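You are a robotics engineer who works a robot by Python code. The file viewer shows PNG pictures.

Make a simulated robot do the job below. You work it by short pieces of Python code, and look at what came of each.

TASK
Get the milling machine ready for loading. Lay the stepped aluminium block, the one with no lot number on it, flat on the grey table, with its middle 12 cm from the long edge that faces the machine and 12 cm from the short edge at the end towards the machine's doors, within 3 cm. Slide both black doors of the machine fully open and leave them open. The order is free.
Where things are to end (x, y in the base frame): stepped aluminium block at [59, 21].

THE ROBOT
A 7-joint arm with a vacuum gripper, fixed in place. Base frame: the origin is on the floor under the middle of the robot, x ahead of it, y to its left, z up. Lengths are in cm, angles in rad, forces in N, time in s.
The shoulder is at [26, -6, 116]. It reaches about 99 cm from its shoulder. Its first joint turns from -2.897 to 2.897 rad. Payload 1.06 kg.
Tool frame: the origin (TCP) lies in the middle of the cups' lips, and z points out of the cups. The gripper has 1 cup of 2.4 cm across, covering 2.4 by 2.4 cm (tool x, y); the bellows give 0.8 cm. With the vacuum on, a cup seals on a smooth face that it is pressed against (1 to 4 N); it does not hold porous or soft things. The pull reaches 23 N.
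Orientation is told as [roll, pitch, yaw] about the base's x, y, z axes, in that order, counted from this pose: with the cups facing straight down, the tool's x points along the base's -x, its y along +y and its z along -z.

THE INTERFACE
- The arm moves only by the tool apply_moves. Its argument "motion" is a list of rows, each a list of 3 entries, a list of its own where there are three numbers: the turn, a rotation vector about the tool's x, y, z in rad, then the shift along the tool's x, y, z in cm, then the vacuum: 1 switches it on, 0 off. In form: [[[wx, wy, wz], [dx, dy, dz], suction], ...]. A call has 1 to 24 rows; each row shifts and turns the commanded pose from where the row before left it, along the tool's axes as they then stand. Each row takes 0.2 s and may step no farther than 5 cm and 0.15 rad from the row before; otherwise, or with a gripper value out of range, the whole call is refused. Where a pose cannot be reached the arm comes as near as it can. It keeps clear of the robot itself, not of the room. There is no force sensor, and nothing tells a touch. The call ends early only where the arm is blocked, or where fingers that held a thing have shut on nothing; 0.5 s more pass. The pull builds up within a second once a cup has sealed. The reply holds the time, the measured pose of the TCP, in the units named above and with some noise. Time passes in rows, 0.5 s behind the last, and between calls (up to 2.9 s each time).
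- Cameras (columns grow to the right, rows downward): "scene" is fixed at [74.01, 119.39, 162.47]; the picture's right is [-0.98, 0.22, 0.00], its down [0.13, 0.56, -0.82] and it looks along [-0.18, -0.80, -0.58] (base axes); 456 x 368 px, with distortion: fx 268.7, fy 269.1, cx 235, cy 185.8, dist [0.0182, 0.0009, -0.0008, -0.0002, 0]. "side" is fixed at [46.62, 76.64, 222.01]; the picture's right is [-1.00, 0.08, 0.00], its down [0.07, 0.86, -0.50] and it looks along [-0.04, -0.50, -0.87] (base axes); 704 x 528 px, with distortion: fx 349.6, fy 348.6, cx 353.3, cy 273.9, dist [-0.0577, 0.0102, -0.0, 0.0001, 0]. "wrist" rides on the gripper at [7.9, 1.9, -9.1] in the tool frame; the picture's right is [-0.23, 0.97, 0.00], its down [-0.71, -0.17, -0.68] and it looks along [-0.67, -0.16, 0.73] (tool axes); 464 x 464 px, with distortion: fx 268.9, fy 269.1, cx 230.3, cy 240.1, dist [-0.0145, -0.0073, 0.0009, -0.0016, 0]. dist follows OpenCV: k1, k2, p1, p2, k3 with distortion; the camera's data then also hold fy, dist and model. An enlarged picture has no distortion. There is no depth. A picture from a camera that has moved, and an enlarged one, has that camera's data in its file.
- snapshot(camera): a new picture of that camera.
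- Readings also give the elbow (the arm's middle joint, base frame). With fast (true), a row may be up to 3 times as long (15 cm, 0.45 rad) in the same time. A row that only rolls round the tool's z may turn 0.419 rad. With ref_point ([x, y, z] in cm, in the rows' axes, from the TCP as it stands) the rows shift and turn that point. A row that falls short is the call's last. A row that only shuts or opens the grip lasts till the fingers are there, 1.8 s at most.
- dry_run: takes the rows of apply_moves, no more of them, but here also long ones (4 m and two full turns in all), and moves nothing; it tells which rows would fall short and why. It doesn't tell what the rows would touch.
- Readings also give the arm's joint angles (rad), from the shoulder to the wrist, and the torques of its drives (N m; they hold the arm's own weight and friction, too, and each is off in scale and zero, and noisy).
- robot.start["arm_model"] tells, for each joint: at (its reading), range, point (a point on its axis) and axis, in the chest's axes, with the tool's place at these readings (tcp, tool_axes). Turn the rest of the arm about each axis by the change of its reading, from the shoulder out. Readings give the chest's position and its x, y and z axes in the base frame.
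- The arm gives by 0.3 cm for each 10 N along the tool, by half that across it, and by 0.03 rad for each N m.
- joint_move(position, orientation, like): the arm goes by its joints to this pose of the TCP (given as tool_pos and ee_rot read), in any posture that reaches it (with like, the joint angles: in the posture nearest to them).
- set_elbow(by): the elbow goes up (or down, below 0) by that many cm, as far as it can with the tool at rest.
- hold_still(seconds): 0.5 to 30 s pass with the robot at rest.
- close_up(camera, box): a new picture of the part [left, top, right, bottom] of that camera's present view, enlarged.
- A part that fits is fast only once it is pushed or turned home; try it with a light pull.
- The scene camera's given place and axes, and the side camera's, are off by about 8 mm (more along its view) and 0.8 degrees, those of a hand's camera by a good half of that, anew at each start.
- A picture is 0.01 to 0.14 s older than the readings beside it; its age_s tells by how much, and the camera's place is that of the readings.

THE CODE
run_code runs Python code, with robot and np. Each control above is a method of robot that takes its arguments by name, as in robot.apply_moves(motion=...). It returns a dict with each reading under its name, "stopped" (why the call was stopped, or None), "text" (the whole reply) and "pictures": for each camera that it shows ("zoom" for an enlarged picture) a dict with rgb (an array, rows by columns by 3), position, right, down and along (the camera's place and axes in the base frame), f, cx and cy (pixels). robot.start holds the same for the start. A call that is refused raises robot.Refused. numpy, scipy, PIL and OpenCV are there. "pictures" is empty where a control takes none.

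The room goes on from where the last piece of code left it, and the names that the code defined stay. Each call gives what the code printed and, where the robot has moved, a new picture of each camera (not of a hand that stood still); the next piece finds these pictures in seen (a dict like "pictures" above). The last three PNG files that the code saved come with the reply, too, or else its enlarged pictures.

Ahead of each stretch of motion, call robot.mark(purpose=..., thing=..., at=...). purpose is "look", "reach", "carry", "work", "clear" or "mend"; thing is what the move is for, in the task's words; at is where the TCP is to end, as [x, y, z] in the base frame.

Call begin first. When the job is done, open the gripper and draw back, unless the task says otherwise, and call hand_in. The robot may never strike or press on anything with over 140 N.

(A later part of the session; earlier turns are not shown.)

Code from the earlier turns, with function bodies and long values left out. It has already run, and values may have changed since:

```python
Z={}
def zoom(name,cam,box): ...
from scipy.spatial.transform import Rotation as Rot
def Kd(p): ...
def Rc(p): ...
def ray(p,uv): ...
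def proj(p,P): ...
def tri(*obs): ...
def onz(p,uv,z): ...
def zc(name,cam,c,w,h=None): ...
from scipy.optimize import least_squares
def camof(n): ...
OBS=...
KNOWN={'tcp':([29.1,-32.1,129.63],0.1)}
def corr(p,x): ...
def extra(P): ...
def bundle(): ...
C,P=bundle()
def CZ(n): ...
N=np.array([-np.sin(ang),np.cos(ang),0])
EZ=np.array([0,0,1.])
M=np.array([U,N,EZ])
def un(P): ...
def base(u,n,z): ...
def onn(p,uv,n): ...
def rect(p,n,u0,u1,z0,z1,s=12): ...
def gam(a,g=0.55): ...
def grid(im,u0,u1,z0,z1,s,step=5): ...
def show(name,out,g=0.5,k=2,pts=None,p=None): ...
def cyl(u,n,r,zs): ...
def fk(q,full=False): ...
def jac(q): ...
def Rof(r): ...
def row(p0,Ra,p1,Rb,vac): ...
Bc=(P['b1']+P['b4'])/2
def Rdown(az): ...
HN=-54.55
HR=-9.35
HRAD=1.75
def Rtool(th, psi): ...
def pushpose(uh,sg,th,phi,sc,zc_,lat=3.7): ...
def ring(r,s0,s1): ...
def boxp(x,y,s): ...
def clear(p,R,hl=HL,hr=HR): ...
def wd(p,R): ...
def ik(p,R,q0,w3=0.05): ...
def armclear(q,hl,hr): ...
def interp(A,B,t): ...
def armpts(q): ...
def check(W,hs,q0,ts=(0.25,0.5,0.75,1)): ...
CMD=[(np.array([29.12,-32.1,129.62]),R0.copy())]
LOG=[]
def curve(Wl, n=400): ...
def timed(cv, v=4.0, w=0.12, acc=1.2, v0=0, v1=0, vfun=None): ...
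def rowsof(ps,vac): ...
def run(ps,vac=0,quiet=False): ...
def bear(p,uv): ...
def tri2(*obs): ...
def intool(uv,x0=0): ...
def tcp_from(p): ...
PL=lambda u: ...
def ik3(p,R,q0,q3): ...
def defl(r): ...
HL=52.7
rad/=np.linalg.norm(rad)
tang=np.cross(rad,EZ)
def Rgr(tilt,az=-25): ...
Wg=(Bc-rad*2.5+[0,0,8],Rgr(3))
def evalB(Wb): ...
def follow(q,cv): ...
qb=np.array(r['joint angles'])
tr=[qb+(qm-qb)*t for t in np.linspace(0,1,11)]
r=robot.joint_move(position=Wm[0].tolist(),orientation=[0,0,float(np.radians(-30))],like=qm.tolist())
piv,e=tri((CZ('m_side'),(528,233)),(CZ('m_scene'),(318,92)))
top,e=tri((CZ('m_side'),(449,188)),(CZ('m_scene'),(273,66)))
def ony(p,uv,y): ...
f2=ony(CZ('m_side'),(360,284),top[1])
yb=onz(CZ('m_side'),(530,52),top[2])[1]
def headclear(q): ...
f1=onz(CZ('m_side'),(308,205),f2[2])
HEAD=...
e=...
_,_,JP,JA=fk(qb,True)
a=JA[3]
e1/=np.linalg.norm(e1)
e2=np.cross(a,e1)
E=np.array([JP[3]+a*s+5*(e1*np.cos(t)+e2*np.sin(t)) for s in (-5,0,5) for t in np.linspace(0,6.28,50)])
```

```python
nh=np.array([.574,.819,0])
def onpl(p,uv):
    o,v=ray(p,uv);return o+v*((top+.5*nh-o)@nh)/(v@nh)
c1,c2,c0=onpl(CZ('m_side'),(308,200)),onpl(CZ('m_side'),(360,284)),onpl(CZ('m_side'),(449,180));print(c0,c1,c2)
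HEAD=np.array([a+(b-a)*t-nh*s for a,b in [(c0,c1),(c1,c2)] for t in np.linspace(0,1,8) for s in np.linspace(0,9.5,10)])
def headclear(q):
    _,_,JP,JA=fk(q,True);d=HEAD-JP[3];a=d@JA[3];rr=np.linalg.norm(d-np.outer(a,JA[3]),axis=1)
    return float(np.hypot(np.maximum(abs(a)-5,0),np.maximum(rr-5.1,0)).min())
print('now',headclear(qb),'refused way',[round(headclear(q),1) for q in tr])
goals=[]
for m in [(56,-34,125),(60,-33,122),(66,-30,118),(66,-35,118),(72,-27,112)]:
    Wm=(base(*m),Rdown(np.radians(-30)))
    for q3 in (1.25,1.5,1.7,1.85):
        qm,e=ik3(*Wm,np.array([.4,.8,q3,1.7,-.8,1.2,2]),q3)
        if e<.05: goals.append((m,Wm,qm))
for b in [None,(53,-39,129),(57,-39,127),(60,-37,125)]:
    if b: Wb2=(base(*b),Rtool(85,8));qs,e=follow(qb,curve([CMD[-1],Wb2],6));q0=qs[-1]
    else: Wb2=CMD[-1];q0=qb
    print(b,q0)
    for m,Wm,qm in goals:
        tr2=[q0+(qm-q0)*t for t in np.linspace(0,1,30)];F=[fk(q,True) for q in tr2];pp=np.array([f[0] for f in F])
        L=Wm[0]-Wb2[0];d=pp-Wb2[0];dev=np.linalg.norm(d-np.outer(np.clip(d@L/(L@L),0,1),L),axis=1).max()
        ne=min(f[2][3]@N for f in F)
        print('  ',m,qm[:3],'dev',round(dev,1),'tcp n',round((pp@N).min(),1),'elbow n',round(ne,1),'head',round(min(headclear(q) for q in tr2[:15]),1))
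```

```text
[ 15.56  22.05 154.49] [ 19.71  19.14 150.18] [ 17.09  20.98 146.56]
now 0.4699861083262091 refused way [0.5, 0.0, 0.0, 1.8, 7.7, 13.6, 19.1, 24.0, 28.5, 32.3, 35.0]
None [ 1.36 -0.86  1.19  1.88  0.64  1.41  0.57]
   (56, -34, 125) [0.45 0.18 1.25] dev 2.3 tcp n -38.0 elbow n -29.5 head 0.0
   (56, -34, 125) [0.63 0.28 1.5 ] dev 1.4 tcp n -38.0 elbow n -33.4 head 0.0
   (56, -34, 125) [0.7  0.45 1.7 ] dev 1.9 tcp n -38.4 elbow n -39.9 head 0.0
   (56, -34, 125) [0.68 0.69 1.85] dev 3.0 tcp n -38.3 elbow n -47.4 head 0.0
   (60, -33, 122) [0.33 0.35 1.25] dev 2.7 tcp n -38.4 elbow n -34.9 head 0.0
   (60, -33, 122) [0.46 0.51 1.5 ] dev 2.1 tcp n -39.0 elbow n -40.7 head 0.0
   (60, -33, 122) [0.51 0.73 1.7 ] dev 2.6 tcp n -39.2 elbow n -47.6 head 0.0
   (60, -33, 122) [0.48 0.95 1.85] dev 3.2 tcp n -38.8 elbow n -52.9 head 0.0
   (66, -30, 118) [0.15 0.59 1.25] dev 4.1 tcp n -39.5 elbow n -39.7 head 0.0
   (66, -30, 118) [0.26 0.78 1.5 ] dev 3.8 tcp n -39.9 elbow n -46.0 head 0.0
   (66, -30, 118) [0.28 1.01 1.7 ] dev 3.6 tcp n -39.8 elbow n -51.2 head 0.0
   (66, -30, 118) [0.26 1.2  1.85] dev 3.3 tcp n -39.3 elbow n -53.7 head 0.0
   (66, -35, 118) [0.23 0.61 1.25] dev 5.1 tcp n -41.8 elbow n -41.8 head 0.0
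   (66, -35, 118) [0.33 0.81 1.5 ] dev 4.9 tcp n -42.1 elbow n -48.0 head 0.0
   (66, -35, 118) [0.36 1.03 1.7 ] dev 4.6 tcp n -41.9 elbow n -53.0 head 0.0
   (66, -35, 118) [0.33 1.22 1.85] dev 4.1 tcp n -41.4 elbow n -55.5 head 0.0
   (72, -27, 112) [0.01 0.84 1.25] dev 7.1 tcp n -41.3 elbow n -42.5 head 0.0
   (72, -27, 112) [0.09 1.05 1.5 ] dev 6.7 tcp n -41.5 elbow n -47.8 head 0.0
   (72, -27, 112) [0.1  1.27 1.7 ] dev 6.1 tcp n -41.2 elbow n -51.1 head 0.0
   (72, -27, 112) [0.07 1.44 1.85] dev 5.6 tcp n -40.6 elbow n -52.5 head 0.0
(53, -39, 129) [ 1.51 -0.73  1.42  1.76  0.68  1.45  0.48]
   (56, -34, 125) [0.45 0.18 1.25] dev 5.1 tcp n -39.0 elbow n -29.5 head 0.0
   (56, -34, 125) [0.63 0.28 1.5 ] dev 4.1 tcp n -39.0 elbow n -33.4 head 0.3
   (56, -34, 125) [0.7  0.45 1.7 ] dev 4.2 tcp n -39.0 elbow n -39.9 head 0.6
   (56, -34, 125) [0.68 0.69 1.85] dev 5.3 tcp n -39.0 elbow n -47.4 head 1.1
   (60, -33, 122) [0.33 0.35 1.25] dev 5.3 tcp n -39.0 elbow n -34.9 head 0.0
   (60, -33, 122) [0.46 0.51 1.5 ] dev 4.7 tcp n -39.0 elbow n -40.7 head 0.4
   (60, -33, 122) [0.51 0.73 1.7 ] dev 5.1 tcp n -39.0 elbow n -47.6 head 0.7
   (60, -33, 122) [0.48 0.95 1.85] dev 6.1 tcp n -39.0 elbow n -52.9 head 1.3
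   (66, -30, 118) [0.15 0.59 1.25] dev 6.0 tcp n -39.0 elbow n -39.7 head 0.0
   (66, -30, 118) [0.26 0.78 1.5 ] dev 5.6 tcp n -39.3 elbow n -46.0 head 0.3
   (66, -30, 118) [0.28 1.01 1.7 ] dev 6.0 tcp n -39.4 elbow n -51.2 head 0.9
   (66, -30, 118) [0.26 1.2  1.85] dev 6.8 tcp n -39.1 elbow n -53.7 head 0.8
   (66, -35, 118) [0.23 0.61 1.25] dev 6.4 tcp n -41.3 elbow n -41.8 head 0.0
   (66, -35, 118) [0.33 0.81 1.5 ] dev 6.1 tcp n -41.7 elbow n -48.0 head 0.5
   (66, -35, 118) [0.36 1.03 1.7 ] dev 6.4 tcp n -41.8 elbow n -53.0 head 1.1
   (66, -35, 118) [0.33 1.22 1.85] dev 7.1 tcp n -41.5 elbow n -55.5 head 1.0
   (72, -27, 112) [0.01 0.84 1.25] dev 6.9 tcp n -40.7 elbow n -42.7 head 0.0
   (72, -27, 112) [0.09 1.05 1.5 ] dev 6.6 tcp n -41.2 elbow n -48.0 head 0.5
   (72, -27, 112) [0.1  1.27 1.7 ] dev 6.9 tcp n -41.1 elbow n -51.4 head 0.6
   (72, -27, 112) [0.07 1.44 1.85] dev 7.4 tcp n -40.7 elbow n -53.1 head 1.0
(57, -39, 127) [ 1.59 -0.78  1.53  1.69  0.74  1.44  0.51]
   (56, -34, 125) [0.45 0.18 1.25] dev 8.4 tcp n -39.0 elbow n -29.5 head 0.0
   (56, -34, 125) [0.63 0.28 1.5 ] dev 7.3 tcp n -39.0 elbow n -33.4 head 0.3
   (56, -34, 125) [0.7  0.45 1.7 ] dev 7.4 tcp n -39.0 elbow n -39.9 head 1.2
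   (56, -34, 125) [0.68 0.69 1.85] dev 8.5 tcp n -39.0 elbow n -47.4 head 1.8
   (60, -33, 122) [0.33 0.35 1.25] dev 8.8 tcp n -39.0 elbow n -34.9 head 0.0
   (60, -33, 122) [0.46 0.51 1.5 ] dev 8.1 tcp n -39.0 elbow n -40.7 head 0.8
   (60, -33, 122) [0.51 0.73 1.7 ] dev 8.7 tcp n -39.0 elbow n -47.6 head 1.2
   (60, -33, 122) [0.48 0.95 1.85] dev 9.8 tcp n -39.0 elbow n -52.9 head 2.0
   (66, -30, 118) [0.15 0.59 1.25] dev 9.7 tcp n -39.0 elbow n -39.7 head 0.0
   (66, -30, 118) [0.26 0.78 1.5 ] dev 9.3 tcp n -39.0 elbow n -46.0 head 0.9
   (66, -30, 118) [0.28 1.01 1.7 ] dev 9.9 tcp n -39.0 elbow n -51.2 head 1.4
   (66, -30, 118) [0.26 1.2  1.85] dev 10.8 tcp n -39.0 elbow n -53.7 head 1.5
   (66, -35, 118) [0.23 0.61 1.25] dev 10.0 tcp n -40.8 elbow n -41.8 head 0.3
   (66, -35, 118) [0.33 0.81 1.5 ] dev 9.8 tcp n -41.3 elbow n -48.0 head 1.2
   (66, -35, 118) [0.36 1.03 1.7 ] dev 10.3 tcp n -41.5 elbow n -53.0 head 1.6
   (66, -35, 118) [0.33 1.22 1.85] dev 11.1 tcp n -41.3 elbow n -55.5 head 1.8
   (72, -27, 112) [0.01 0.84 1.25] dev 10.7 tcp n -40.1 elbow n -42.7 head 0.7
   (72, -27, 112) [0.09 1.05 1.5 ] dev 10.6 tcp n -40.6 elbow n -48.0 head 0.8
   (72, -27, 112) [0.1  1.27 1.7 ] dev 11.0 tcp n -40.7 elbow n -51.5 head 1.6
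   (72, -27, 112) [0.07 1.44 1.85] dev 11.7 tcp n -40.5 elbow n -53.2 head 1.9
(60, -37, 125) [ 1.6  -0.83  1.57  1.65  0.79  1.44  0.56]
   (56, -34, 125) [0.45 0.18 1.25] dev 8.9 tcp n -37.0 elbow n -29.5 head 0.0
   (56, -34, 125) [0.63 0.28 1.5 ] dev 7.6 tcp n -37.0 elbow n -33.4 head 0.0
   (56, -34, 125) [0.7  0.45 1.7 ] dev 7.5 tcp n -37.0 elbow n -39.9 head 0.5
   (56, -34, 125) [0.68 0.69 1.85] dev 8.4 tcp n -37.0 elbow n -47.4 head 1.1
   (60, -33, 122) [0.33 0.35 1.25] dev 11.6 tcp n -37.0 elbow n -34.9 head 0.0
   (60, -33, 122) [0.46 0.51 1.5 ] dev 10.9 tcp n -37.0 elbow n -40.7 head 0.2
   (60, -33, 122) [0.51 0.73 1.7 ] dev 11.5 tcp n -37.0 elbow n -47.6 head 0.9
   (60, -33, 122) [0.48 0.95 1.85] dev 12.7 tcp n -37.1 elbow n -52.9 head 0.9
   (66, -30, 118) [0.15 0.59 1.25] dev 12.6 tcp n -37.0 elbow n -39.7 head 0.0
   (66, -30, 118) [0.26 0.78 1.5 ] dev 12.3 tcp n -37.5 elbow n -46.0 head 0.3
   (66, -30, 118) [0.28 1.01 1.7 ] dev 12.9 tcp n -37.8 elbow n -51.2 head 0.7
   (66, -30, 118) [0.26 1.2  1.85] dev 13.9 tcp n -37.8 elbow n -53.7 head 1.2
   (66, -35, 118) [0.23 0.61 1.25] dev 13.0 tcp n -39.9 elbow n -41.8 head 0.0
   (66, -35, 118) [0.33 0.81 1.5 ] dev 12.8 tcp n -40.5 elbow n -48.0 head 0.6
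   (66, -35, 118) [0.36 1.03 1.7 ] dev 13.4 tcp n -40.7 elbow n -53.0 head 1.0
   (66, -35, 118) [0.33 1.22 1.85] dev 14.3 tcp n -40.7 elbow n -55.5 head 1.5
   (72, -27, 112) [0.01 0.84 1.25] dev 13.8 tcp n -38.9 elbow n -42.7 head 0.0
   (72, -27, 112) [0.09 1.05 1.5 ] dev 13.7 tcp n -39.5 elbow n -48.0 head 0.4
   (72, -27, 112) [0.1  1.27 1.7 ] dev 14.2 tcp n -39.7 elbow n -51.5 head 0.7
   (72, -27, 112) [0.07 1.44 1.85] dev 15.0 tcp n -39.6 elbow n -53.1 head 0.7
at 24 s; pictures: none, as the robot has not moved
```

```python
def follow(q,cv):
    qs=[];q=np.array(q,float)
    for p,R in cv:
        for it in range(6):
            a,b=fk(q);e=np.r_[(p-a),Rot.from_matrix(R@b.T).as_rotvec()]
            q=q+np.linalg.pinv(jac(q))@e
        qs.append(q.copy())
    return qs,np.linalg.norm(e)
def Rlean(t,az,yaw): 
    d=np.array([np.cos(np.radians(az)),np.sin(np.radians(az)),0]);return Rot.from_rotvec(np.cross(d,EZ)*np.radians(t)).as_matrix()@Rdown(np.radians(yaw))
gs=[g for g in goals if g[0] in [(60,-33,122),(66,-30,118),(72,-27,112)] and g[2][2]<1.6]
for b,t,az in [((50,-37,130.5),15,100),((51,-38,130.5),18,110),((52,-39,130.5),18,120),((51,-37,131),25,110),((51,-41,131),12,110),((51,-44,131),0,110)]:
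    Wb2=(base(*b),Rlean(t,az,-40));qs,e=follow(qb,curve([CMD[-1],Wb2],12));q0=qs[-1]
    print(b,t,az,q0,'wrist',un(fk(q0,True)[2][5]),[round(headclear(q),1) for q in qs[::3]])
    for m,Wm,qm in gs:
        tr2=[q0+(qm-q0)*t for t in np.linspace(0,1,30)];F=[fk(q,True) for q in tr2];pp=np.array([f[0] for f in F])
        L=Wm[0]-Wb2[0];d=pp-Wb2[0];dev=np.linalg.norm(d-np.outer(np.clip(d@L/(L@L),0,1),L),axis=1).max()
        ne=min(f[2][3]@N for f in F);nm=min((armpts(q)@N).min() for q in tr2[::2])
        print('  ',m,qm[:3],'dev',round(dev,1),'tcp n',round((pp@N).min(),1),'wrist n',round(nm,1),'elbow n',round(ne,1),'head',round(min(headclear(q) for q in tr2[:15]),1))
```

```text
(50, -37, 130.5) 15 100 [ 1.44 -0.55  1.36  1.82  0.78  1.56  0.5 ] wrist [ 47.07 -41.2  149.63] [0.5, 0.0, 0.1, 1.7]
   (60, -33, 122) [0.33 0.35 1.25] dev 2.3 tcp n -37.6 wrist n -46.9 elbow n -34.9 head 2.1
   (60, -33, 122) [0.46 0.51 1.5 ] dev 2.7 tcp n -38.1 wrist n -46.9 elbow n -40.7 head 2.2
   (66, -30, 118) [0.15 0.59 1.25] dev 3.3 tcp n -38.7 wrist n -46.9 elbow n -39.7 head 2.1
   (66, -30, 118) [0.26 0.78 1.5 ] dev 3.7 tcp n -39.2 wrist n -47.2 elbow n -46.0 head 2.2
   (72, -27, 112) [0.01 0.84 1.25] dev 6.2 tcp n -40.7 wrist n -47.9 elbow n -42.8 head 2.1
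   (72, -27, 112) [0.09 1.05 1.5 ] dev 6.3 tcp n -41.1 wrist n -48.4 elbow n -48.1 head 2.3
(51, -38, 130.5) 18 110 [ 1.56 -0.51  1.47  1.76  0.79  1.61  0.52] wrist [ 48.42 -43.54 149.33] [0.5, 0.0, 1.6, 3.9]
   (60, -33, 122) [0.33 0.35 1.25] dev 3.0 tcp n -38.0 wrist n -49.2 elbow n -34.9 head 4.4
   (60, -33, 122) [0.46 0.51 1.5 ] dev 3.3 tcp n -38.4 wrist n -49.2 elbow n -40.7 head 4.7
   (66, -30, 118) [0.15 0.59 1.25] dev 3.5 tcp n -39.1 wrist n -49.2 elbow n -39.7 head 4.6
   (66, -30, 118) [0.26 0.78 1.5 ] dev 4.0 tcp n -39.6 wrist n -49.2 elbow n -46.0 head 4.7
   (72, -27, 112) [0.01 0.84 1.25] dev 5.8 tcp n -41.2 wrist n -49.2 elbow n -43.0 head 4.6
   (72, -27, 112) [0.09 1.05 1.5 ] dev 6.0 tcp n -41.7 wrist n -49.3 elbow n -48.3 head 4.8
(52, -39, 130.5) 18 120 [ 1.67 -0.53  1.57  1.7   0.77  1.66  0.53] wrist [ 50.42 -44.91 149.33] [0.5, 0.1, 2.8, 5.7]
   (60, -33, 122) [0.33 0.35 1.25] dev 4.1 tcp n -39.0 wrist n -50.6 elbow n -34.9 head 5.5
   (60, -33, 122) [0.46 0.51 1.5 ] dev 4.3 tcp n -39.0 wrist n -50.6 elbow n -40.7 head 6.1
   (66, -30, 118) [0.15 0.59 1.25] dev 4.8 tcp n -39.5 wrist n -50.6 elbow n -39.7 head 5.8
   (66, -30, 118) [0.26 0.78 1.5 ] dev 5.3 tcp n -40.2 wrist n -50.6 elbow n -46.0 head 6.2
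   (72, -27, 112) [0.01 0.84 1.25] dev 5.8 tcp n -41.8 wrist n -50.6 elbow n -43.1 head 6.0
   (72, -27, 112) [0.09 1.05 1.5 ] dev 6.4 tcp n -42.5 wrist n -50.6 elbow n -48.5 head 6.4
(51, -37, 131) 25 110 [ 1.56 -0.45  1.49  1.77  0.84  1.64  0.54] wrist [ 47.47 -44.58 148.95] [0.5, 0.0, 1.7, 4.0]
   (60, -33, 122) [0.33 0.35 1.25] dev 2.7 tcp n -37.5 wrist n -50.2 elbow n -34.9 head 5.8
   (60, -33, 122) [0.46 0.51 1.5 ] dev 3.4 tcp n -38.0 wrist n -50.2 elbow n -40.7 head 5.9
   (66, -30, 118) [0.15 0.59 1.25] dev 3.1 tcp n -38.7 wrist n -50.2 elbow n -39.7 head 5.9
   (66, -30, 118) [0.26 0.78 1.5 ] dev 3.9 tcp n -39.3 wrist n -50.2 elbow n -46.0 head 5.9
   (72, -27, 112) [0.01 0.84 1.25] dev 6.1 tcp n -40.8 wrist n -50.2 elbow n -43.1 head 5.9
   (72, -27, 112) [0.09 1.05 1.5 ] dev 6.4 tcp n -41.3 wrist n -50.2 elbow n -48.4 head 5.9
(51, -41, 131) 12 110 [ 1.64 -0.54  1.51  1.71  0.72  1.59  0.5 ] wrist [ 49.27 -44.73 150.37] [0.5, 0.0, 2.4, 5.2]
   (60, -33, 122) [0.33 0.35 1.25] dev 3.6 tcp n -41.0 wrist n -50.4 elbow n -34.9 head 4.9
   (60, -33, 122) [0.46 0.51 1.5 ] dev 3.6 tcp n -41.0 wrist n -50.4 elbow n -40.7 head 5.5
   (66, -30, 118) [0.15 0.59 1.25] dev 4.2 tcp n -41.0 wrist n -50.4 elbow n -39.7 head 5.2
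   (66, -30, 118) [0.26 0.78 1.5 ] dev 4.4 tcp n -41.0 wrist n -50.4 elbow n -46.0 head 5.5
   (72, -27, 112) [0.01 0.84 1.25] dev 5.3 tcp n -42.7 wrist n -50.4 elbow n -43.0 head 5.3
   (72, -27, 112) [0.09 1.05 1.5 ] dev 5.3 tcp n -43.2 wrist n -50.4 elbow n -48.4 head 5.7
(51, -44, 131) 0 110 [ 1.67 -0.63  1.5   1.69  0.63  1.52  0.47] wrist [ 51.01 -44.   150.8 ] [0.5, 0.9, 2.7, 5.7]
   (60, -33, 122) [0.33 0.35 1.25] dev 4.9 tcp n -44.0 wrist n -49.7 elbow n -34.9 head 3.6
   (60, -33, 122) [0.46 0.51 1.5 ] dev 4.4 tcp n -44.0 wrist n -49.7 elbow n -40.7 head 4.4
   (66, -30, 118) [0.15 0.59 1.25] dev 5.5 tcp n -44.0 wrist n -49.7 elbow n -39.7 head 3.9
   (66, -30, 118) [0.26 0.78 1.5 ] dev 5.2 tcp n -44.0 wrist n -49.7 elbow n -46.0 head 4.6
   (72, -27, 112) [0.01 0.84 1.25] dev 6.2 tcp n -44.0 wrist n -49.7 elbow n -42.9 head 4.3
   (72, -27, 112) [0.09 1.05 1.5 ] dev 6.1 tcp n -44.3 wrist n -49.7 elbow n -48.4 head 4.8
at 24 s; pictures: none, as the robot has not moved
```

```python
Wb2=(base(52,-39,130.5),Rlean(17,118,-40))
via=(base(50.8,-39.3,130.9),interp(CMD[-1],Wb2,0.25)[1])
ps=timed(curve([CMD[-1],via,Wb2]),v=3,w=0.11,acc=1.0)
qs,e=follow(qb,ps);print([round(headclear(q),1) for q in qs],[armclear(q,HL,HR)[0] for q in qs])
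d=robot.dry_run(motion=rowsof(ps,0))['text'];print(d);assert d.startswith('every')
robot.mark(purpose='reach',thing='stepped aluminium block',at=Bc.tolist())
r=run(ps)
q0=np.array(r['joint angles'])
Wm=(base(68,-28,114),Rdown(np.radians(-30)))
qm,e=ik3(*Wm,np.array([.1,.7,1.25,1.9,-.8,1.2,2.]),1.3)
tr=[q0+(qm-q0)*t for t in np.linspace(0,1,21)]
def postclear(q):
    w=armpts(q)@M.T;return float(np.hypot(np.maximum(57-w[:,0],0),w[:,1]+52).min())
hc=min(headclear(q) for q in tr);pcx=min(postclear(q) for q in tr);hl_=min(armclear(q,HL,HR)[0] for q in tr);print(hc,pcx,hl_)
if hc>2.5 and pcx>3 and hl_>2.5:
    r=robot.joint_move(position=Wm[0].tolist(),orientation=[0,0,float(np.radians(-30))],like=qm.tolist())
    print(r['text']);CMD.append(Wm);LOG.append(r)
    print(qm,np.array(r['tool_pos'])-Wm[0])
```

```text
[0.7, 1.2, 1.4, 2.6, 4.2, 5.5, 6.5, 7.1, 7.3] [np.float64(16.0), np.float64(14.6), np.float64(12.6), np.float64(10.8), np.float64(9.0), np.float64(7.2), np.float64(5.9), np.float64(5.2), np.float64(4.9)]
every row is in reach
rows 9 t 26.5 stopped None tcp [64.3, 9.28, 130.58] un [ 52.03 -38.91 130.58] err [0.03 0.09 0.08] mrad [-3.4  -1.28 -2.9 ] 
 q [1.644, -0.534, 1.543, 1.705, 0.771, 1.646, 0.531] tau [0.07, 10.57, -8.36, -4.37, -0.63, -0.02, 0.06]
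5.606418998439116 4.81666753856458 5.2
time: 30.2
tool_pos: [67.81, 28.22, 113.88]
ee_rot: [0.001, 0.0, -0.527]
joint angles: [0.077, 0.688, 1.225, 1.873, -0.726, 1.121, 1.955]
joint torques: [0.45, -17.47, 8.15, -4.27, -0.61, -0.12, -0.02]
elbow: [53.36, -4.29, 147.17]
chest position: [26.22, 0.04, 115.91]
chest axes: [[1.0, 0.0001, -0.0011], [-0.0001, 1.0, -0.0001], [0.0011, 0.0001, 1.0]]
[ 0.11  0.74  1.3   1.88 -0.79  1.16  2.  ] [-0.07 -0.06 -0.12]
at 30 s; pictures: scene, wrist, side
```

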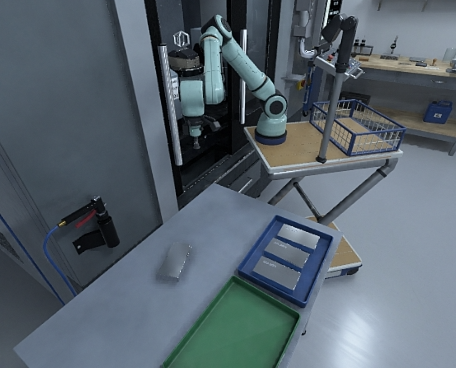

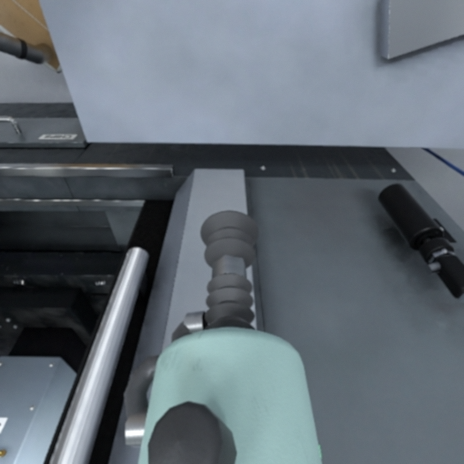

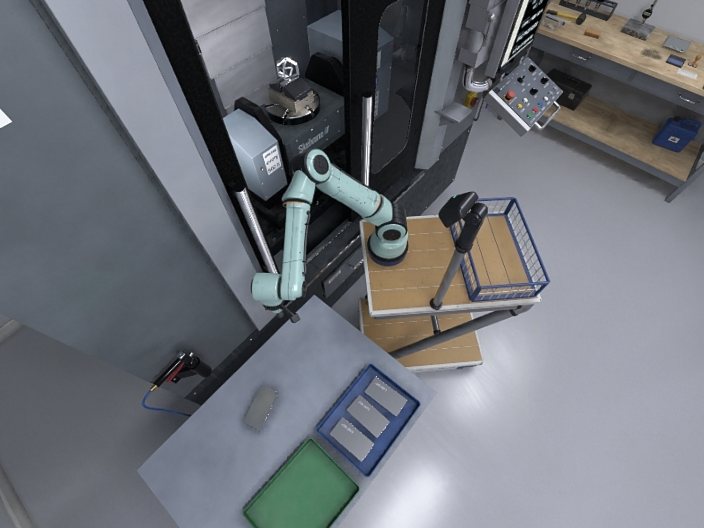

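```python
Z['w_4']=seen['wrist']
print('corner',onz(CZ('w_4'),(86,141),80),onz(CZ('w_4'),(440,147),80),'blk',onz(CZ('w_4'),(387,58),82.5))
for tilt,off in [(0,1.5),(0,2),(2,1),(3,.5),(4,.5),(4,0),(5,0),(6,0)]:
    ps=timed(curve([Wm,Wg]),v=4.5)+[interp(Wg,(Bc-rad*off-[0,0,.5],Rgr(tilt)),t) for t in (.3,.6,.8,1)]
    qs,e=follow(r['joint angles'],ps)
    print(tilt,off,robot.dry_run(motion=rowsof(ps,0))['text'][:120],qs[-1],round(e,2))
```

```text
corner [59.16  3.97 80.  ] [101.09  45.89  80.  ] blk [81.01 43.87 82.5 ]
0 1.5 every row is in reach [-0.71  1.71  1.31  0.42 -1.38  1.34  1.56] 0.88
0 2 every row is in reach [-0.68  1.62  1.01  0.54 -1.11  1.25  1.6 ] 0.0
2 1 every row is in reach [-0.73  1.66  1.05  0.42 -1.13  1.25  1.54] 0.0
3 0.5 every row is in reach [-0.72  1.7   1.27  0.39 -1.36  1.28  1.55] 0.16
4 0.5 every row is in reach [-0.69  1.63  1.02  0.51 -1.13  1.19  1.59] 0.0
4 0 every row is in reach [-0.68  1.69  1.27  0.48 -1.39  1.26  1.6 ] 0.41
5 0 every row is in reach [-0.72  1.65  1.04  0.44 -1.14  1.19  1.56] 0.0
6 0 every row is in reach [-0.67  1.62  1.    0.56 -1.14  1.14  1.62] 0.0
at 30 s; pictures: scene, wrist, side
```

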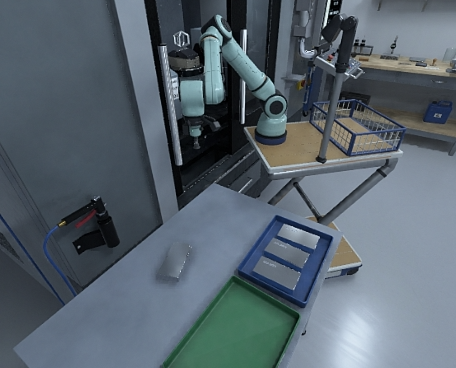

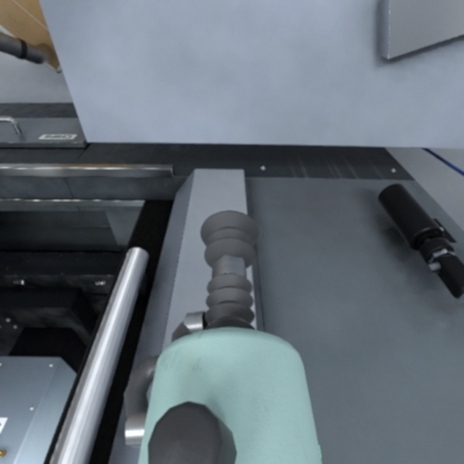

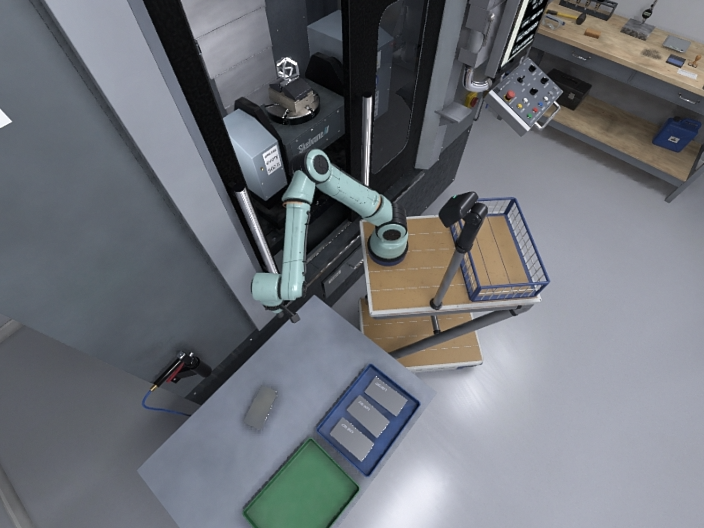

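```python
Wg=(Bc-rad*1.8+[0,0,7],Rgr(4))
ps=timed(curve([Wm,(Bc-rad*8+[0,0,15.5],interp(Wm,Wg,.75)[1]),Wg]),v=4.5,acc=1.0)
r=run(ps)
zc('w_5','wrist',(232,232),460,460);show('w_5','a.png',g=.8)
```

```text
rows 13 t 33.3 stopped None tcp [79.63, 50.85, 89.59] un [ 92.26 -20.35  89.59] err [-0.09 -0.05  0.1 ] mrad [-4.03  2.05 -7.02] 
 q [-0.56, 1.428, 0.97, 0.871, -1.086, 1.169, 1.751] tau [0.2, -29.32, 6.97, -3.27, -0.87, -0.14, 0.03]
w_5 258.7 (464, 464, 3)
at 33 s; pictures: scene, wrist, side, w_5.png, a.png
```

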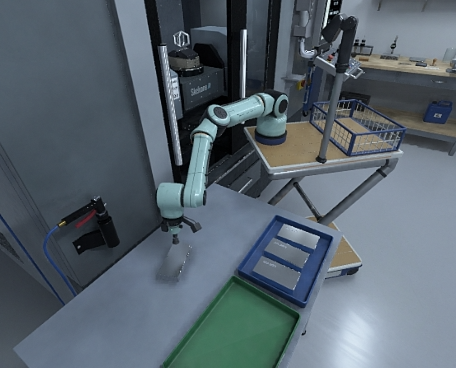

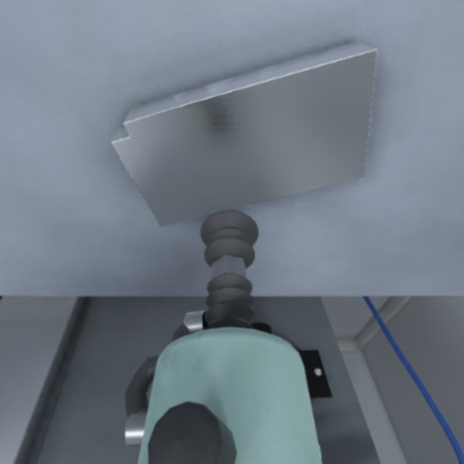

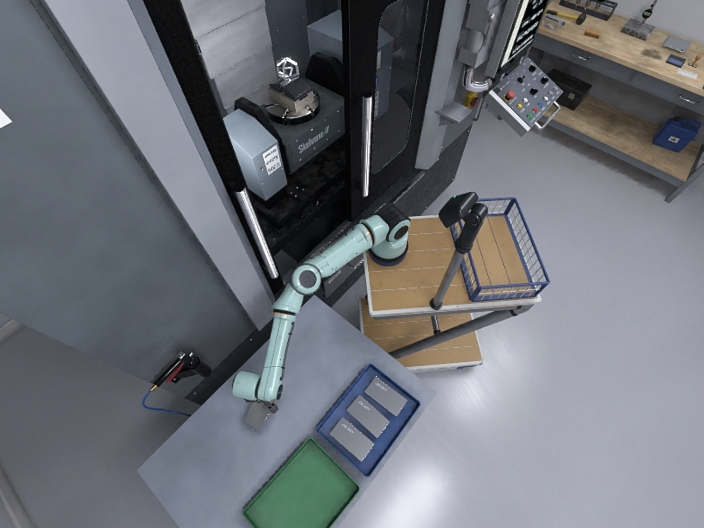

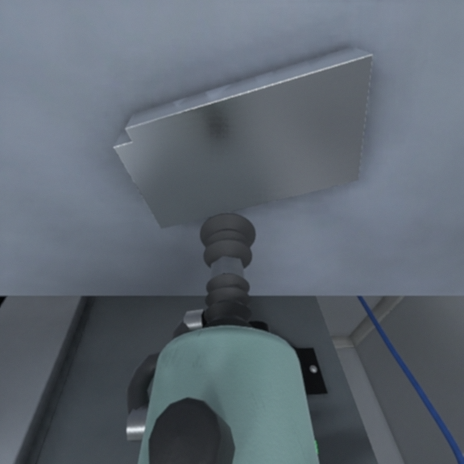

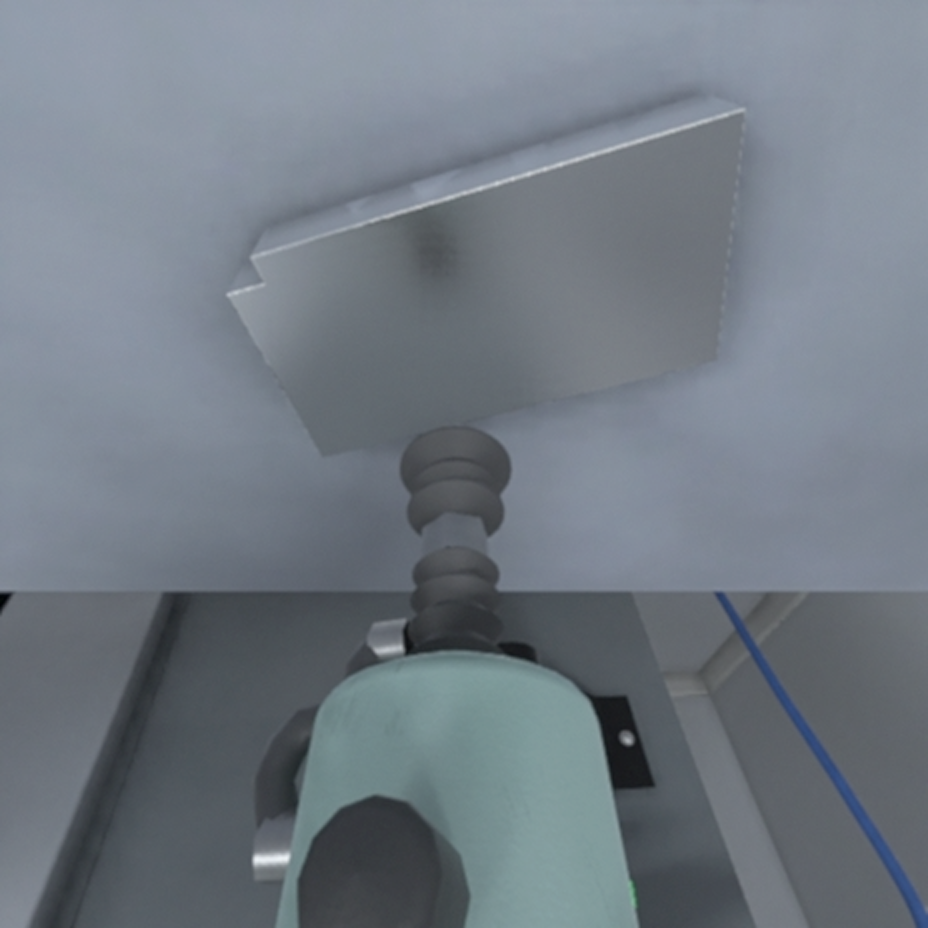

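```python
pw=CZ('w_5');uv={'b1':(323,456),'b2':(227,294),'b3':(251,257),'b4':(745,109),'b5':(718,359)}
Bw={}
for k,v in uv.items():
    v=(np.array(v)+.5)/2-.5
    Bw[k]=onz(pw,v,82.5);print(k,Bw[k],P[k],tri((pw,v),*[(CZ(n),x) for n,x in OBS[k]]))
print((Bw['b1']+Bw['b4'])/2,np.linalg.norm(Bw['b1']-Bw['b5']),np.linalg.norm(Bw['b4']-Bw['b5']))
p_,R_=np.array(r['tool_pos']),Rof(r)
print('cup centre px',proj(pw,p_)*2,proj(Z['w_5'],p_)*2)
zc('g3_scene','scene',(176,250),60,50)
show('g3_scene','b.png',g=.8,pts=proj(CZ('g3_scene'),p_+ring(1.2,0,0.01)@R_.T))
show('w_5','a.png',g=.8,pts=proj(pw,p_+ring(1.2,0,0.01)@R_.T))
```

```text
b1 [80.88 43.46 82.5 ] [81.12 43.92 82.49] (array([81.03, 43.75, 82.48]), [0.32, 0.18, 0.15])
b2 [74.5  46.38 82.5 ] [75.16 46.68 82.51] (array([74.92, 46.66, 82.67]), [0.47, 0.26, 0.23])
b3 [74.29 47.88 82.5 ] [74.87 48.13 82.48] (array([74.68, 48.05, 82.5 ]), [0.42, 0.2, 0.23])
b4 [80.29 60.81 82.5 ] [80.66 60.6  82.49] (array([80.53, 60.7 , 82.55]), [0.27, 0.12, 0.16])
b5 [87.43 57.6  82.5 ] [87.46 57.46 82.49] (array([87.43, 57.53, 82.56]), [0.08, 0.05, 0.05])
[80.59 52.13 82.5 ] 15.574365093305104 7.828544562222109
cup centre px [[456.95 462.74]] [[459.17 472.41]]
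g3_scene 2007.2 (373, 456, 3)
at 33 s; pictures: g3_scene.png, b.png, a.png
```

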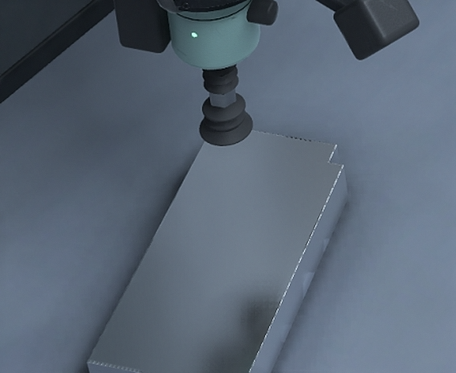

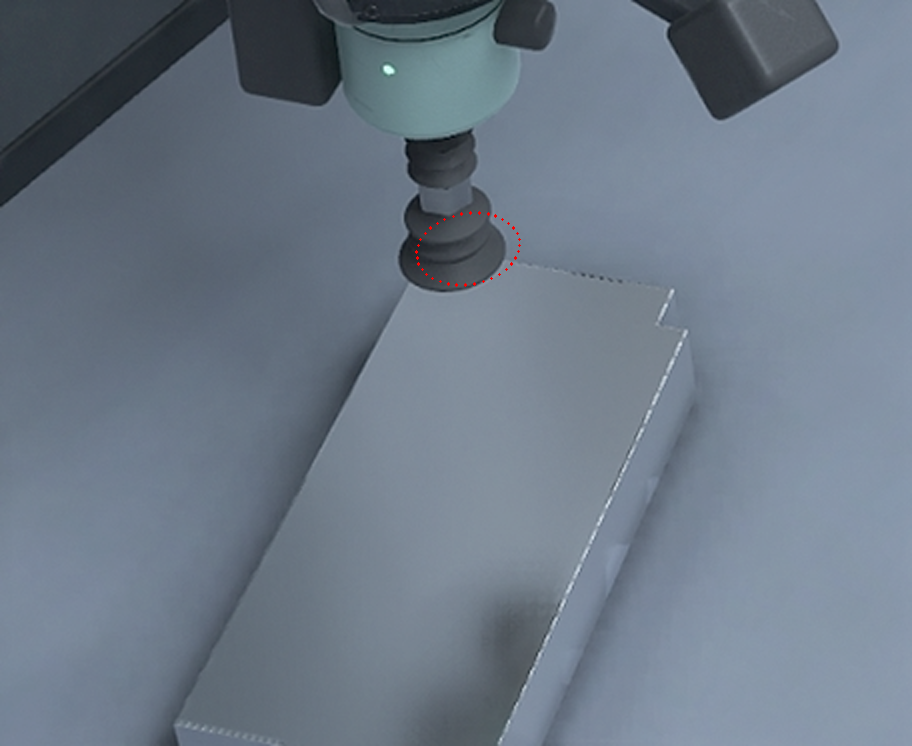

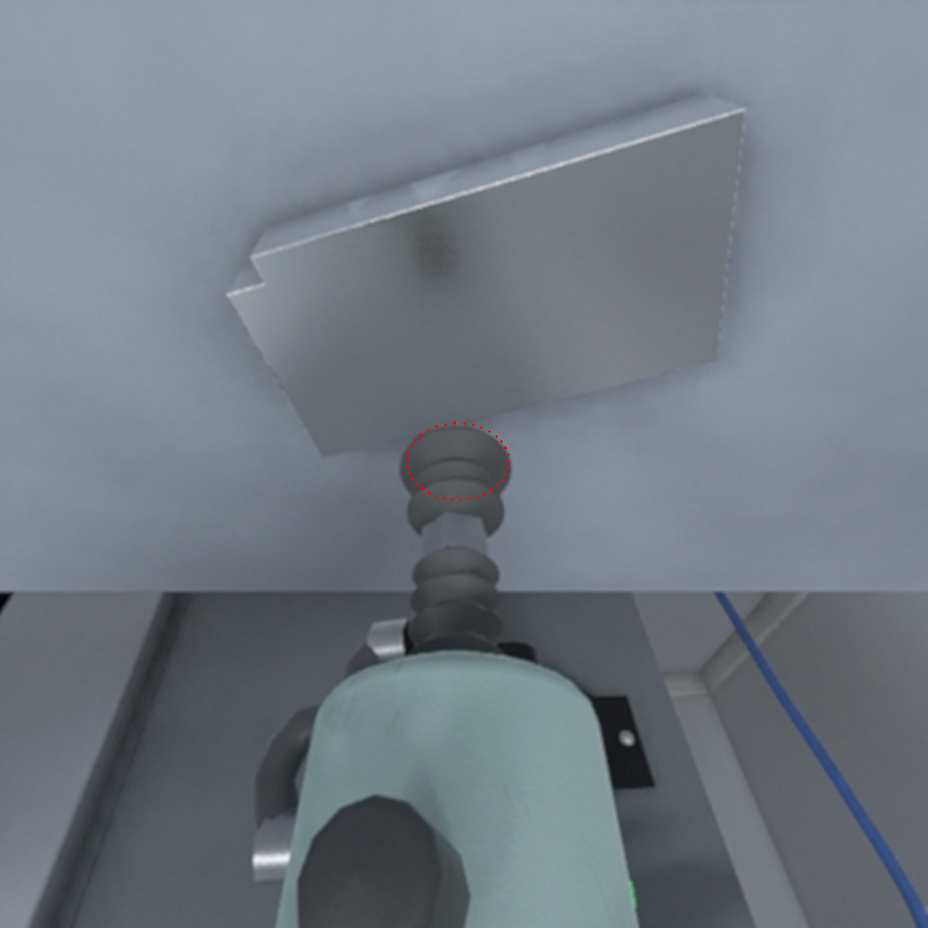

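```python
for k,v in uv.items(): OBS[k].append(('w_5',tuple((np.array(v)+.5)/2-.5)))
OBS['tcp3']=[('g3_scene',(225.7,127.3))];KNOWN['tcp3']=(list((p_+Wg[0])/2),0.07)
OBS['t1'].append(('w_4',(86,141)));OBS['b1'].append(('w_4',(387,58)))
# cup rim in the wrist picture: side and far extreme points
ps_,Rs_=tcp_from(Z['w_cup']);dx=np.array([7.93,1.86,0]);dx/=np.linalg.norm(dx);dy=np.array([-dx[1],dx[0],0])
for nm,v,px in [('cl',-dy*.998+dx*.065,(95,203)),('cr',dy*.998+dx*.065,(365,203)),('cn',dx,(230,95))]:
    OBS[nm]=[('w_cup',px)];KNOWN[nm]=(list(ps_+Rs_@(1.2*v)),0.02 )
    print(nm,proj(Z['w_cup'],KNOWN[nm][0]))
Cold=C;C,P=bundle()
Bc=(P['b1']+P['b4'])/2;print(Bc,np.linalg.norm(P['b1']-P['b5']),np.linalg.norm(P['b4']-P['b5']))
a=P['t2']-P['t1'];b=P['t3']-P['t1'];a/=np.linalg.norm(a);b/=np.linalg.norm(b);print('target',P['t1']+12*a+12*b)
```

```text
cl [[115.98 200.77]]
cr [[362.01 199.28]]
cn [[238.4  108.06]]
t2 tr_scene [-0.62  1.8 ]
seam tc_scene [2.06 0.42]
seam2 tc_scene [1.96 0.29]
b1 w_4 [ 0.61 -1.59]
side [ 0.31 -0.47  0.2 ] [-0.19 -0.47 -0.15]
scene [0.17 0.56 0.78] [-0.89  0.01 -0.21]
wrist [ 0.05 -0.07  0.9 ] [-0.22  0.14  0.35]
tcp [ 29.17 -32.12 129.61] [0.08 0.09 0.09]
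led [ 29.18 -30.25 137.14] [0.1  0.17 0.14]
s1 [ 35.99 -22.88  96.91] [0.09 0.1  0.11]
s2 [35.9  22.63 96.88] [0.09 0.12 0.13]
s3 [  1.96 -22.89  96.93] [0.14 0.13 0.13]
w2 [35.12 21.73 96.88] [0.1  0.16 0.18]
w3 [35.06 13.12 96.98] [0.1  0.17 0.18]
t1 [59.4   4.38 79.83] [0.1  0.12 0.13]
t2 [12.16 51.45 79.91] [0.13 0.12 0.16]
t3 [126.32  71.5   79.81] [0.13 0.1  0.14]
seam [ 62.7  -22.92  64.51] [0.15 0.18 0.22]
seam2 [ 58.3  -18.44  64.56] [0.14 0.17 0.21]
post [79.23  5.99 64.78] [0.13 0.15 0.24]
b1 [80.86 43.78 82.37] [0.07 0.08 0.11]
b2 [74.83 46.57 82.39] [0.07 0.08 0.13]
b3 [74.58 48.   82.36] [0.06 0.08 0.13]
b4 [80.34 60.46 82.37] [0.07 0.06 0.11]
b5 [87.14 57.36 82.4 ] [0.08 0.06 0.11]
b4b [80.47 60.4  79.8 ] [0.08 0.09 0.16]
l1 [35.61 43.88 82.62] [0.11 0.14 0.25]
l2 [24.63 53.92 82.77] [0.13 0.13 0.26]
l3 [43.91 73.67 82.63] [0.1  0.1  0.24]
l4 [54.86 63.35 82.37] [0.09 0.11 0.23]
l5 [32.27 61.08 82.73] [0.12 0.12 0.25]
k1 [ 62.9  -59.84 113.1 ] [0.14 0.45 0.28]
k2 [ 55.89 -67.06 113.18] [0.16 0.49 0.3 ]
k3 [ 62.9  -59.63 101.78] [0.15 0.48 0.32]
k4 [ 55.62 -67.3  101.77] [0.17 0.52 0.33]
hLb [ 38.9  -38.    90.15] [0.17 0.18 0.24]
hRb [ 32.07 -44.84  90.16] [0.16 0.19 0.24]
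w1 [ 35.19 -22.06  97.03] [0.09 0.1  0.12]
w4 [ 35.22 -13.37  97.02] [0.09 0.11 0.11]
tcp3 [79.69 50.91 89.53] [0.06 0.06 0.06]
cl [ 28.82 -33.31 129.59] [0.02 0.02 0.02]
cr [ 29.39 -30.95 129.6 ] [0.02 0.02 0.02]
cn [ 27.97 -31.85 129.55] [0.02 0.01 0.02]
cost 27.795968254406723
[80.6  52.12 82.37] 14.958207027935083 7.473318638571617
target [59.37 21.35 79.84]
at 33 s; pictures: none, as the robot has not moved
```

```python
Bc=np.array([80.63,52.17,82.42])
Wk=(Bc-rad*0.3-[0,0,0.45],Rgr(3.5))
ps=timed(curve([CMD[-1],(Wk[0]+[0,0,2.0]-rad*0.1,Wk[1]),Wk]),v=2.2,acc=0.7,vfun=lambda p:0.5 if p[2]<83.2 else 9)
vac=[1 if p[2]<83.5 else 0 for p,_ in ps]+[1]*3;ps+= [Wk]*3
d=robot.dry_run(motion=rowsof(ps,vac))['text'];print(d,follow(r['joint angles'],ps)[0][-1]);assert d.startswith('every')
robot.mark(purpose='reach',thing='stepped aluminium block',at=Wk[0].tolist())
r=run(ps,vac);print(r['text'])
zc('g4_scene','scene',(176,256),50,41)
```

```text
every row is in reach [-0.71  1.65  1.03  0.46 -1.13  1.21  1.56]
rows 12 t 35.8 stopped None tcp [80.39, 51.93, 82.49] un [ 93.56 -20.12  82.49] err [-0.04  0.01  0.52] mrad [1.09 0.4  0.89] 
 q [-0.693, 1.618, 0.991, 0.522, -1.096, 1.194, 1.588] tau [0.6, -6.44, -0.15, 1.84, 1.3, 0.75, -0.01]
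time: 35.8
tool_pos: [80.39, 51.93, 82.49]
ee_rot: [0.058, -0.018, -0.436]
joint angles: [-0.693, 1.618, 0.991, 0.522, -1.096, 1.194, 1.588]
joint torques: [0.6, -6.44, -0.15, 1.84, 1.3, 0.75, -0.01]
elbow: [55.74, 22.97, 112.09]
joints allow a turn about the tool's z of: [1.571, -4.538]
chest position: [26.17, 0.06, 115.93]
chest axes: [[1.0, 0.0001, -0.0007], [-0.0001, 1.0, -0.0003], [0.0007, 0.0003, 1.0]]
g4_scene 2450.6 (373, 456, 3)
at 36 s; pictures: scene, wrist, side, g4_scene.png
```

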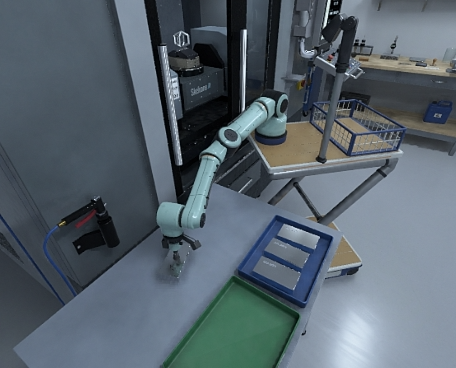

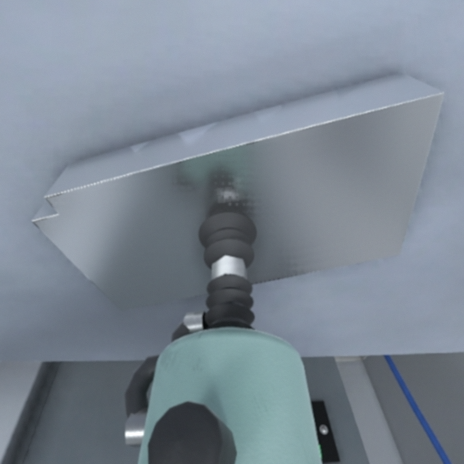

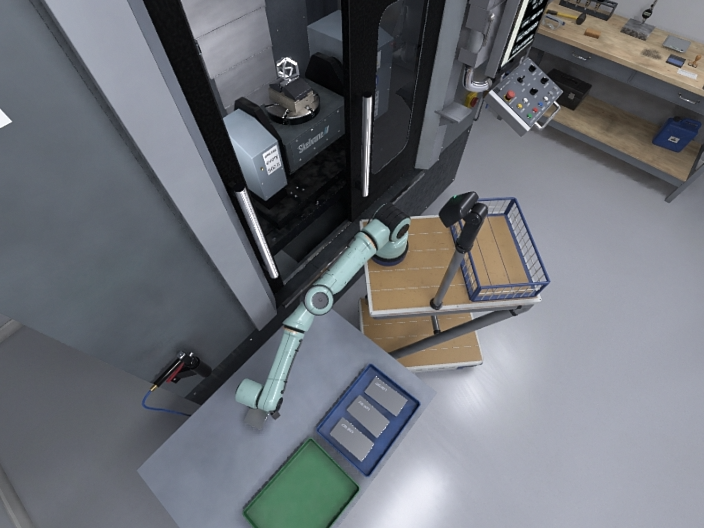

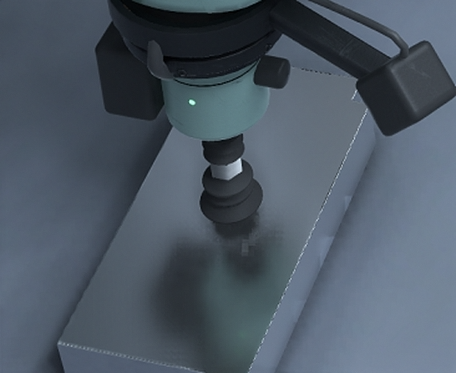

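```python
TG=np.array([59.25,21.25,82.45]);OFF=Wk[0]*[1,1,0]-np.array([80.6,52.12,0])
robot.mark(purpose='carry',thing='stepped aluminium block',at=(TG+OFF).tolist())
Wl=(Wk[0]+[0,0,4.5]-rad*1.6,Rgr(2))
ps=timed(curve([CMD[-1],(Wk[0]+[0,0,1.8]-rad*0.05,Wk[1]),Wl]),v=1.2,acc=0.35)
r=run(ps,1)
zc('g5_scene','scene',(178,250),56,46)
```

```text
rows 8 t 37.9 stopped None tcp [79.35, 50.69, 86.43] un [ 91.95 -20.27  86.43] err [-0.05 -0.08 -0.04] mrad [ 2.13 -0.14  0.52] 
 q [-0.583, 1.489, 0.976, 0.81, -1.094, 1.182, 1.717] tau [0.26, -18.78, 3.75, -0.86, 0.26, 0.06, 0.0]
g5_scene 2183.2 (373, 456, 3)
at 38 s; pictures: scene, wrist, side, g5_scene.png
```

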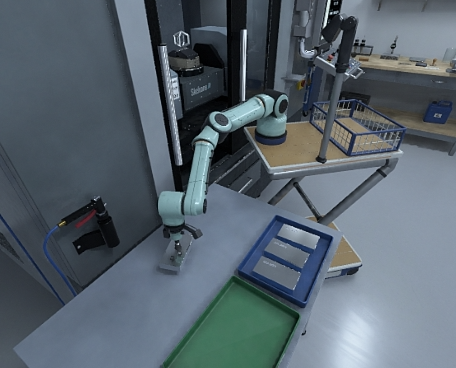

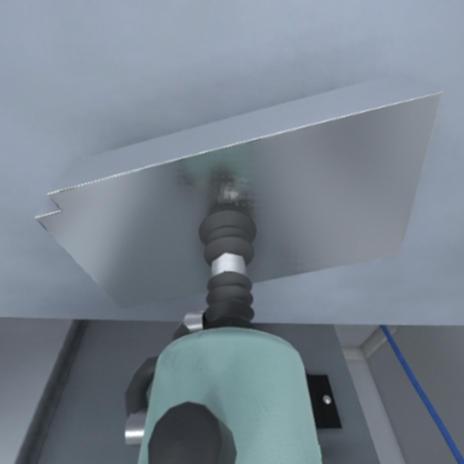

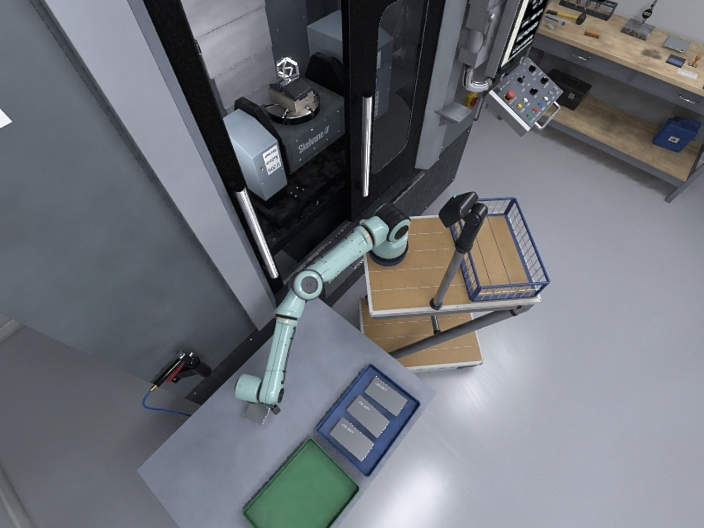

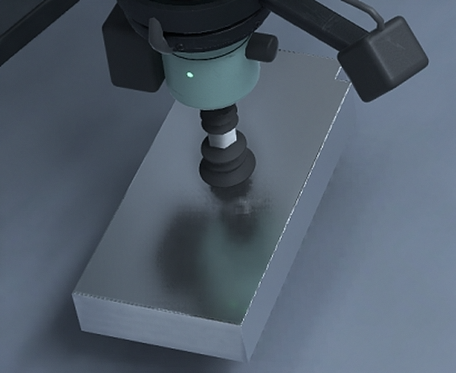

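```python
Z['w_6']=seen['wrist'];pw=CZ('w_6')
ctr=(P['b1']+P['b4'])/2;BM={k:(P[k]-ctr)*[1,1,0] for k in ['b1','b2','b3','b4','b5']}
def blockpose(obs,x0):
    def f(x): return np.concatenate([proj(p,x[:3]+Rot.from_rotvec(x[3:]).apply(BM[k]))[0]-uv for p,k,uv in obs])
    s=least_squares(f,np.r_[x0,0,0,0]);return s.x[:3],np.degrees(s.x[3:]),np.abs(s.fun).max()
ps_=CZ('g5_scene')
bp=blockpose([(pw,'b1',(121,308)),(pw,'b2',(35,217)),(pw,'b3',(48,194)),(pw,'b4',(441,92)),(pw,'b5',(401,255)),(ps_,'b5',(73,293)),(ps_,'b4',(241,325))],r['tool_pos']);print(bp,bp[1]@tang,bp[1]@rad)
def linkclear(q,hl=None,hr=None):
    # clearance of upper arm, elbow and forearm from handles, frame and closed door
    hl=HL if hl is None else hl;hr=HR if hr is None else hr
    _,_,JP,JA=fk(q,True);fe=JP[5]+JA[5]*6.8
    w=np.array([a+(b-a)*t for a,b in [(JP[1],JP[3]),(JP[3],JP[4]),(JP[4],fe)] for t in np.linspace(0,1,12)])@M.T
    d=lambda h:float(np.hypot(np.hypot(w[:,0]-h,w[:,1]-HN),np.maximum(w[:,2]-144,0)).min()-HRAD-6.5)
    return round(d(hl),1),round(d(hr),1),round(float(w[:,1].min()-6.5),1)
Wt=(TG+OFF+[0,0,-0.15],Rgr(3))
cvt=curve([CMD[-1],(Wl[0]*.75+Wt[0]*.25+[0,0,2.2],Rgr(3)),(Wl[0]*.12+Wt[0]*.88+[0,0,3.6],Rgr(3)),(Wt[0]+[0,0,1.3],Rgr(3)),Wt])
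ps=timed(cvt,v=3.2,acc=0.5,vfun=lambda p:0.5 if p[2]<83.2 else 9)
qs,e=follow(r['joint angles'],ps)
for (p,R),q in zip(ps,qs): print(p,q,un(fk(q,True)[2][3]),linkclear(q))
print(robot.dry_run(motion=rowsof(ps,1))['text'])
```

```text
(array([79.51, 50.86, 86.16]), array([-0.75, -0.67,  0.15]), np.float64(0.8548806133348421)) -0.0855266230822269 -1.0058866602757877
[79.2  50.59 86.51] [-0.58  1.49  0.97  0.82 -1.09  1.18  1.72] [ 55.37 -27.87 117.28] (18.6, 31.4, -34.4)
[78.81 50.02 86.64] [-0.55  1.46  0.96  0.89 -1.09  1.15  1.76] [ 55.16 -29.01 118.28] (17.4, 31.4, -35.5)
[78.15 49.06 86.85] [-0.51  1.42  0.94  1.   -1.1   1.12  1.81] [ 54.78 -30.58 119.75] (15.8, 31.4, -37.1)
[77.24 47.72 87.13] [-0.47  1.38  0.93  1.13 -1.1   1.07  1.86] [ 54.18 -32.32 121.56] (14.0, 31.4, -38.8)
[76.06 45.99 87.43] [-0.42  1.33  0.91  1.26 -1.11  1.01  1.92] [ 53.37 -34.09 123.6 ] (12.2, 31.4, -40.6)
[74.6  43.86 87.62] [-0.38  1.27  0.89  1.41 -1.13  0.95  1.99] [ 52.36 -35.76 125.73] (10.5, 31.4, -42.3)
[72.9  41.36 87.62] [-0.33  1.22  0.86  1.55 -1.15  0.89  2.06] [ 51.21 -37.24 127.83] (9.1, 31.4, -43.7)
[71.15 38.79 87.57] [-0.3   1.17  0.84  1.68 -1.18  0.82  2.13] [ 50.03 -38.41 129.79] (8.1, 31.4, -44.9)
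[69.4  36.23 87.48] [-0.26  1.12  0.81  1.8  -1.22  0.76  2.19] [ 48.88 -39.28 131.6 ] (7.5, 31.4, -45.8)
[67.65 33.66 87.34] [-0.24  1.07  0.78  1.92 -1.27  0.7   2.27] [ 47.76 -39.91 133.27] (7.2, 31.4, -46.4)
[65.91 31.1  87.16] [-0.21  1.03  0.75  2.03 -1.34  0.64  2.34] [ 46.7  -40.34 134.79] (7.2, 31.4, -46.8)
[64.16 28.54 86.92] [-0.2   0.99  0.71  2.13 -1.42  0.58  2.43] [ 45.71 -40.63 136.15] (7.3, 31.4, -47.1)
[62.5  26.11 86.62] [-0.18  0.96  0.67  2.22 -1.53  0.52  2.53] [ 44.85 -40.92 137.19] (7.5, 31.4, -47.4)
[61.11 24.07 86.26] [-0.16  0.94  0.64  2.29 -1.64  0.49  2.63] [ 44.18 -41.4  137.71] (7.4, 31.4, -47.9)
[60.06 22.52 85.5 ] [-0.14  0.95  0.62  2.33 -1.76  0.48  2.72] [ 43.88 -42.23 137.39] (6.9, 31.4, -48.7)
[59.35 21.49 84.59] [-0.12  0.97  0.6   2.36 -1.86  0.49  2.79] [ 43.81 -43.21 136.55] (6.2, 31.4, -49.7)
[59.08 21.08 83.64] [-0.1   1.    0.6   2.36 -1.92  0.51  2.83] [ 44.   -43.92 135.52] (5.5, 31.4, -50.4)
[59.07 21.08 83.02] [-0.1   1.02  0.59  2.35 -1.94  0.51  2.84] [ 44.25 -44.2  134.83] (5.1, 31.4, -50.7)
[59.07 21.08 82.54] [-0.1   1.03  0.59  2.35 -1.95  0.52  2.85] [ 44.43 -44.41 134.3 ] (4.8, 31.4, -50.9)
[59.07 21.08 82.3 ] [-0.1   1.04  0.59  2.35 -1.96  0.52  2.85] [ 44.51 -44.51 134.03] (4.7, 31.4, -51.0)
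every row is in reach
at 38 s; pictures: scene, wrist, side
```

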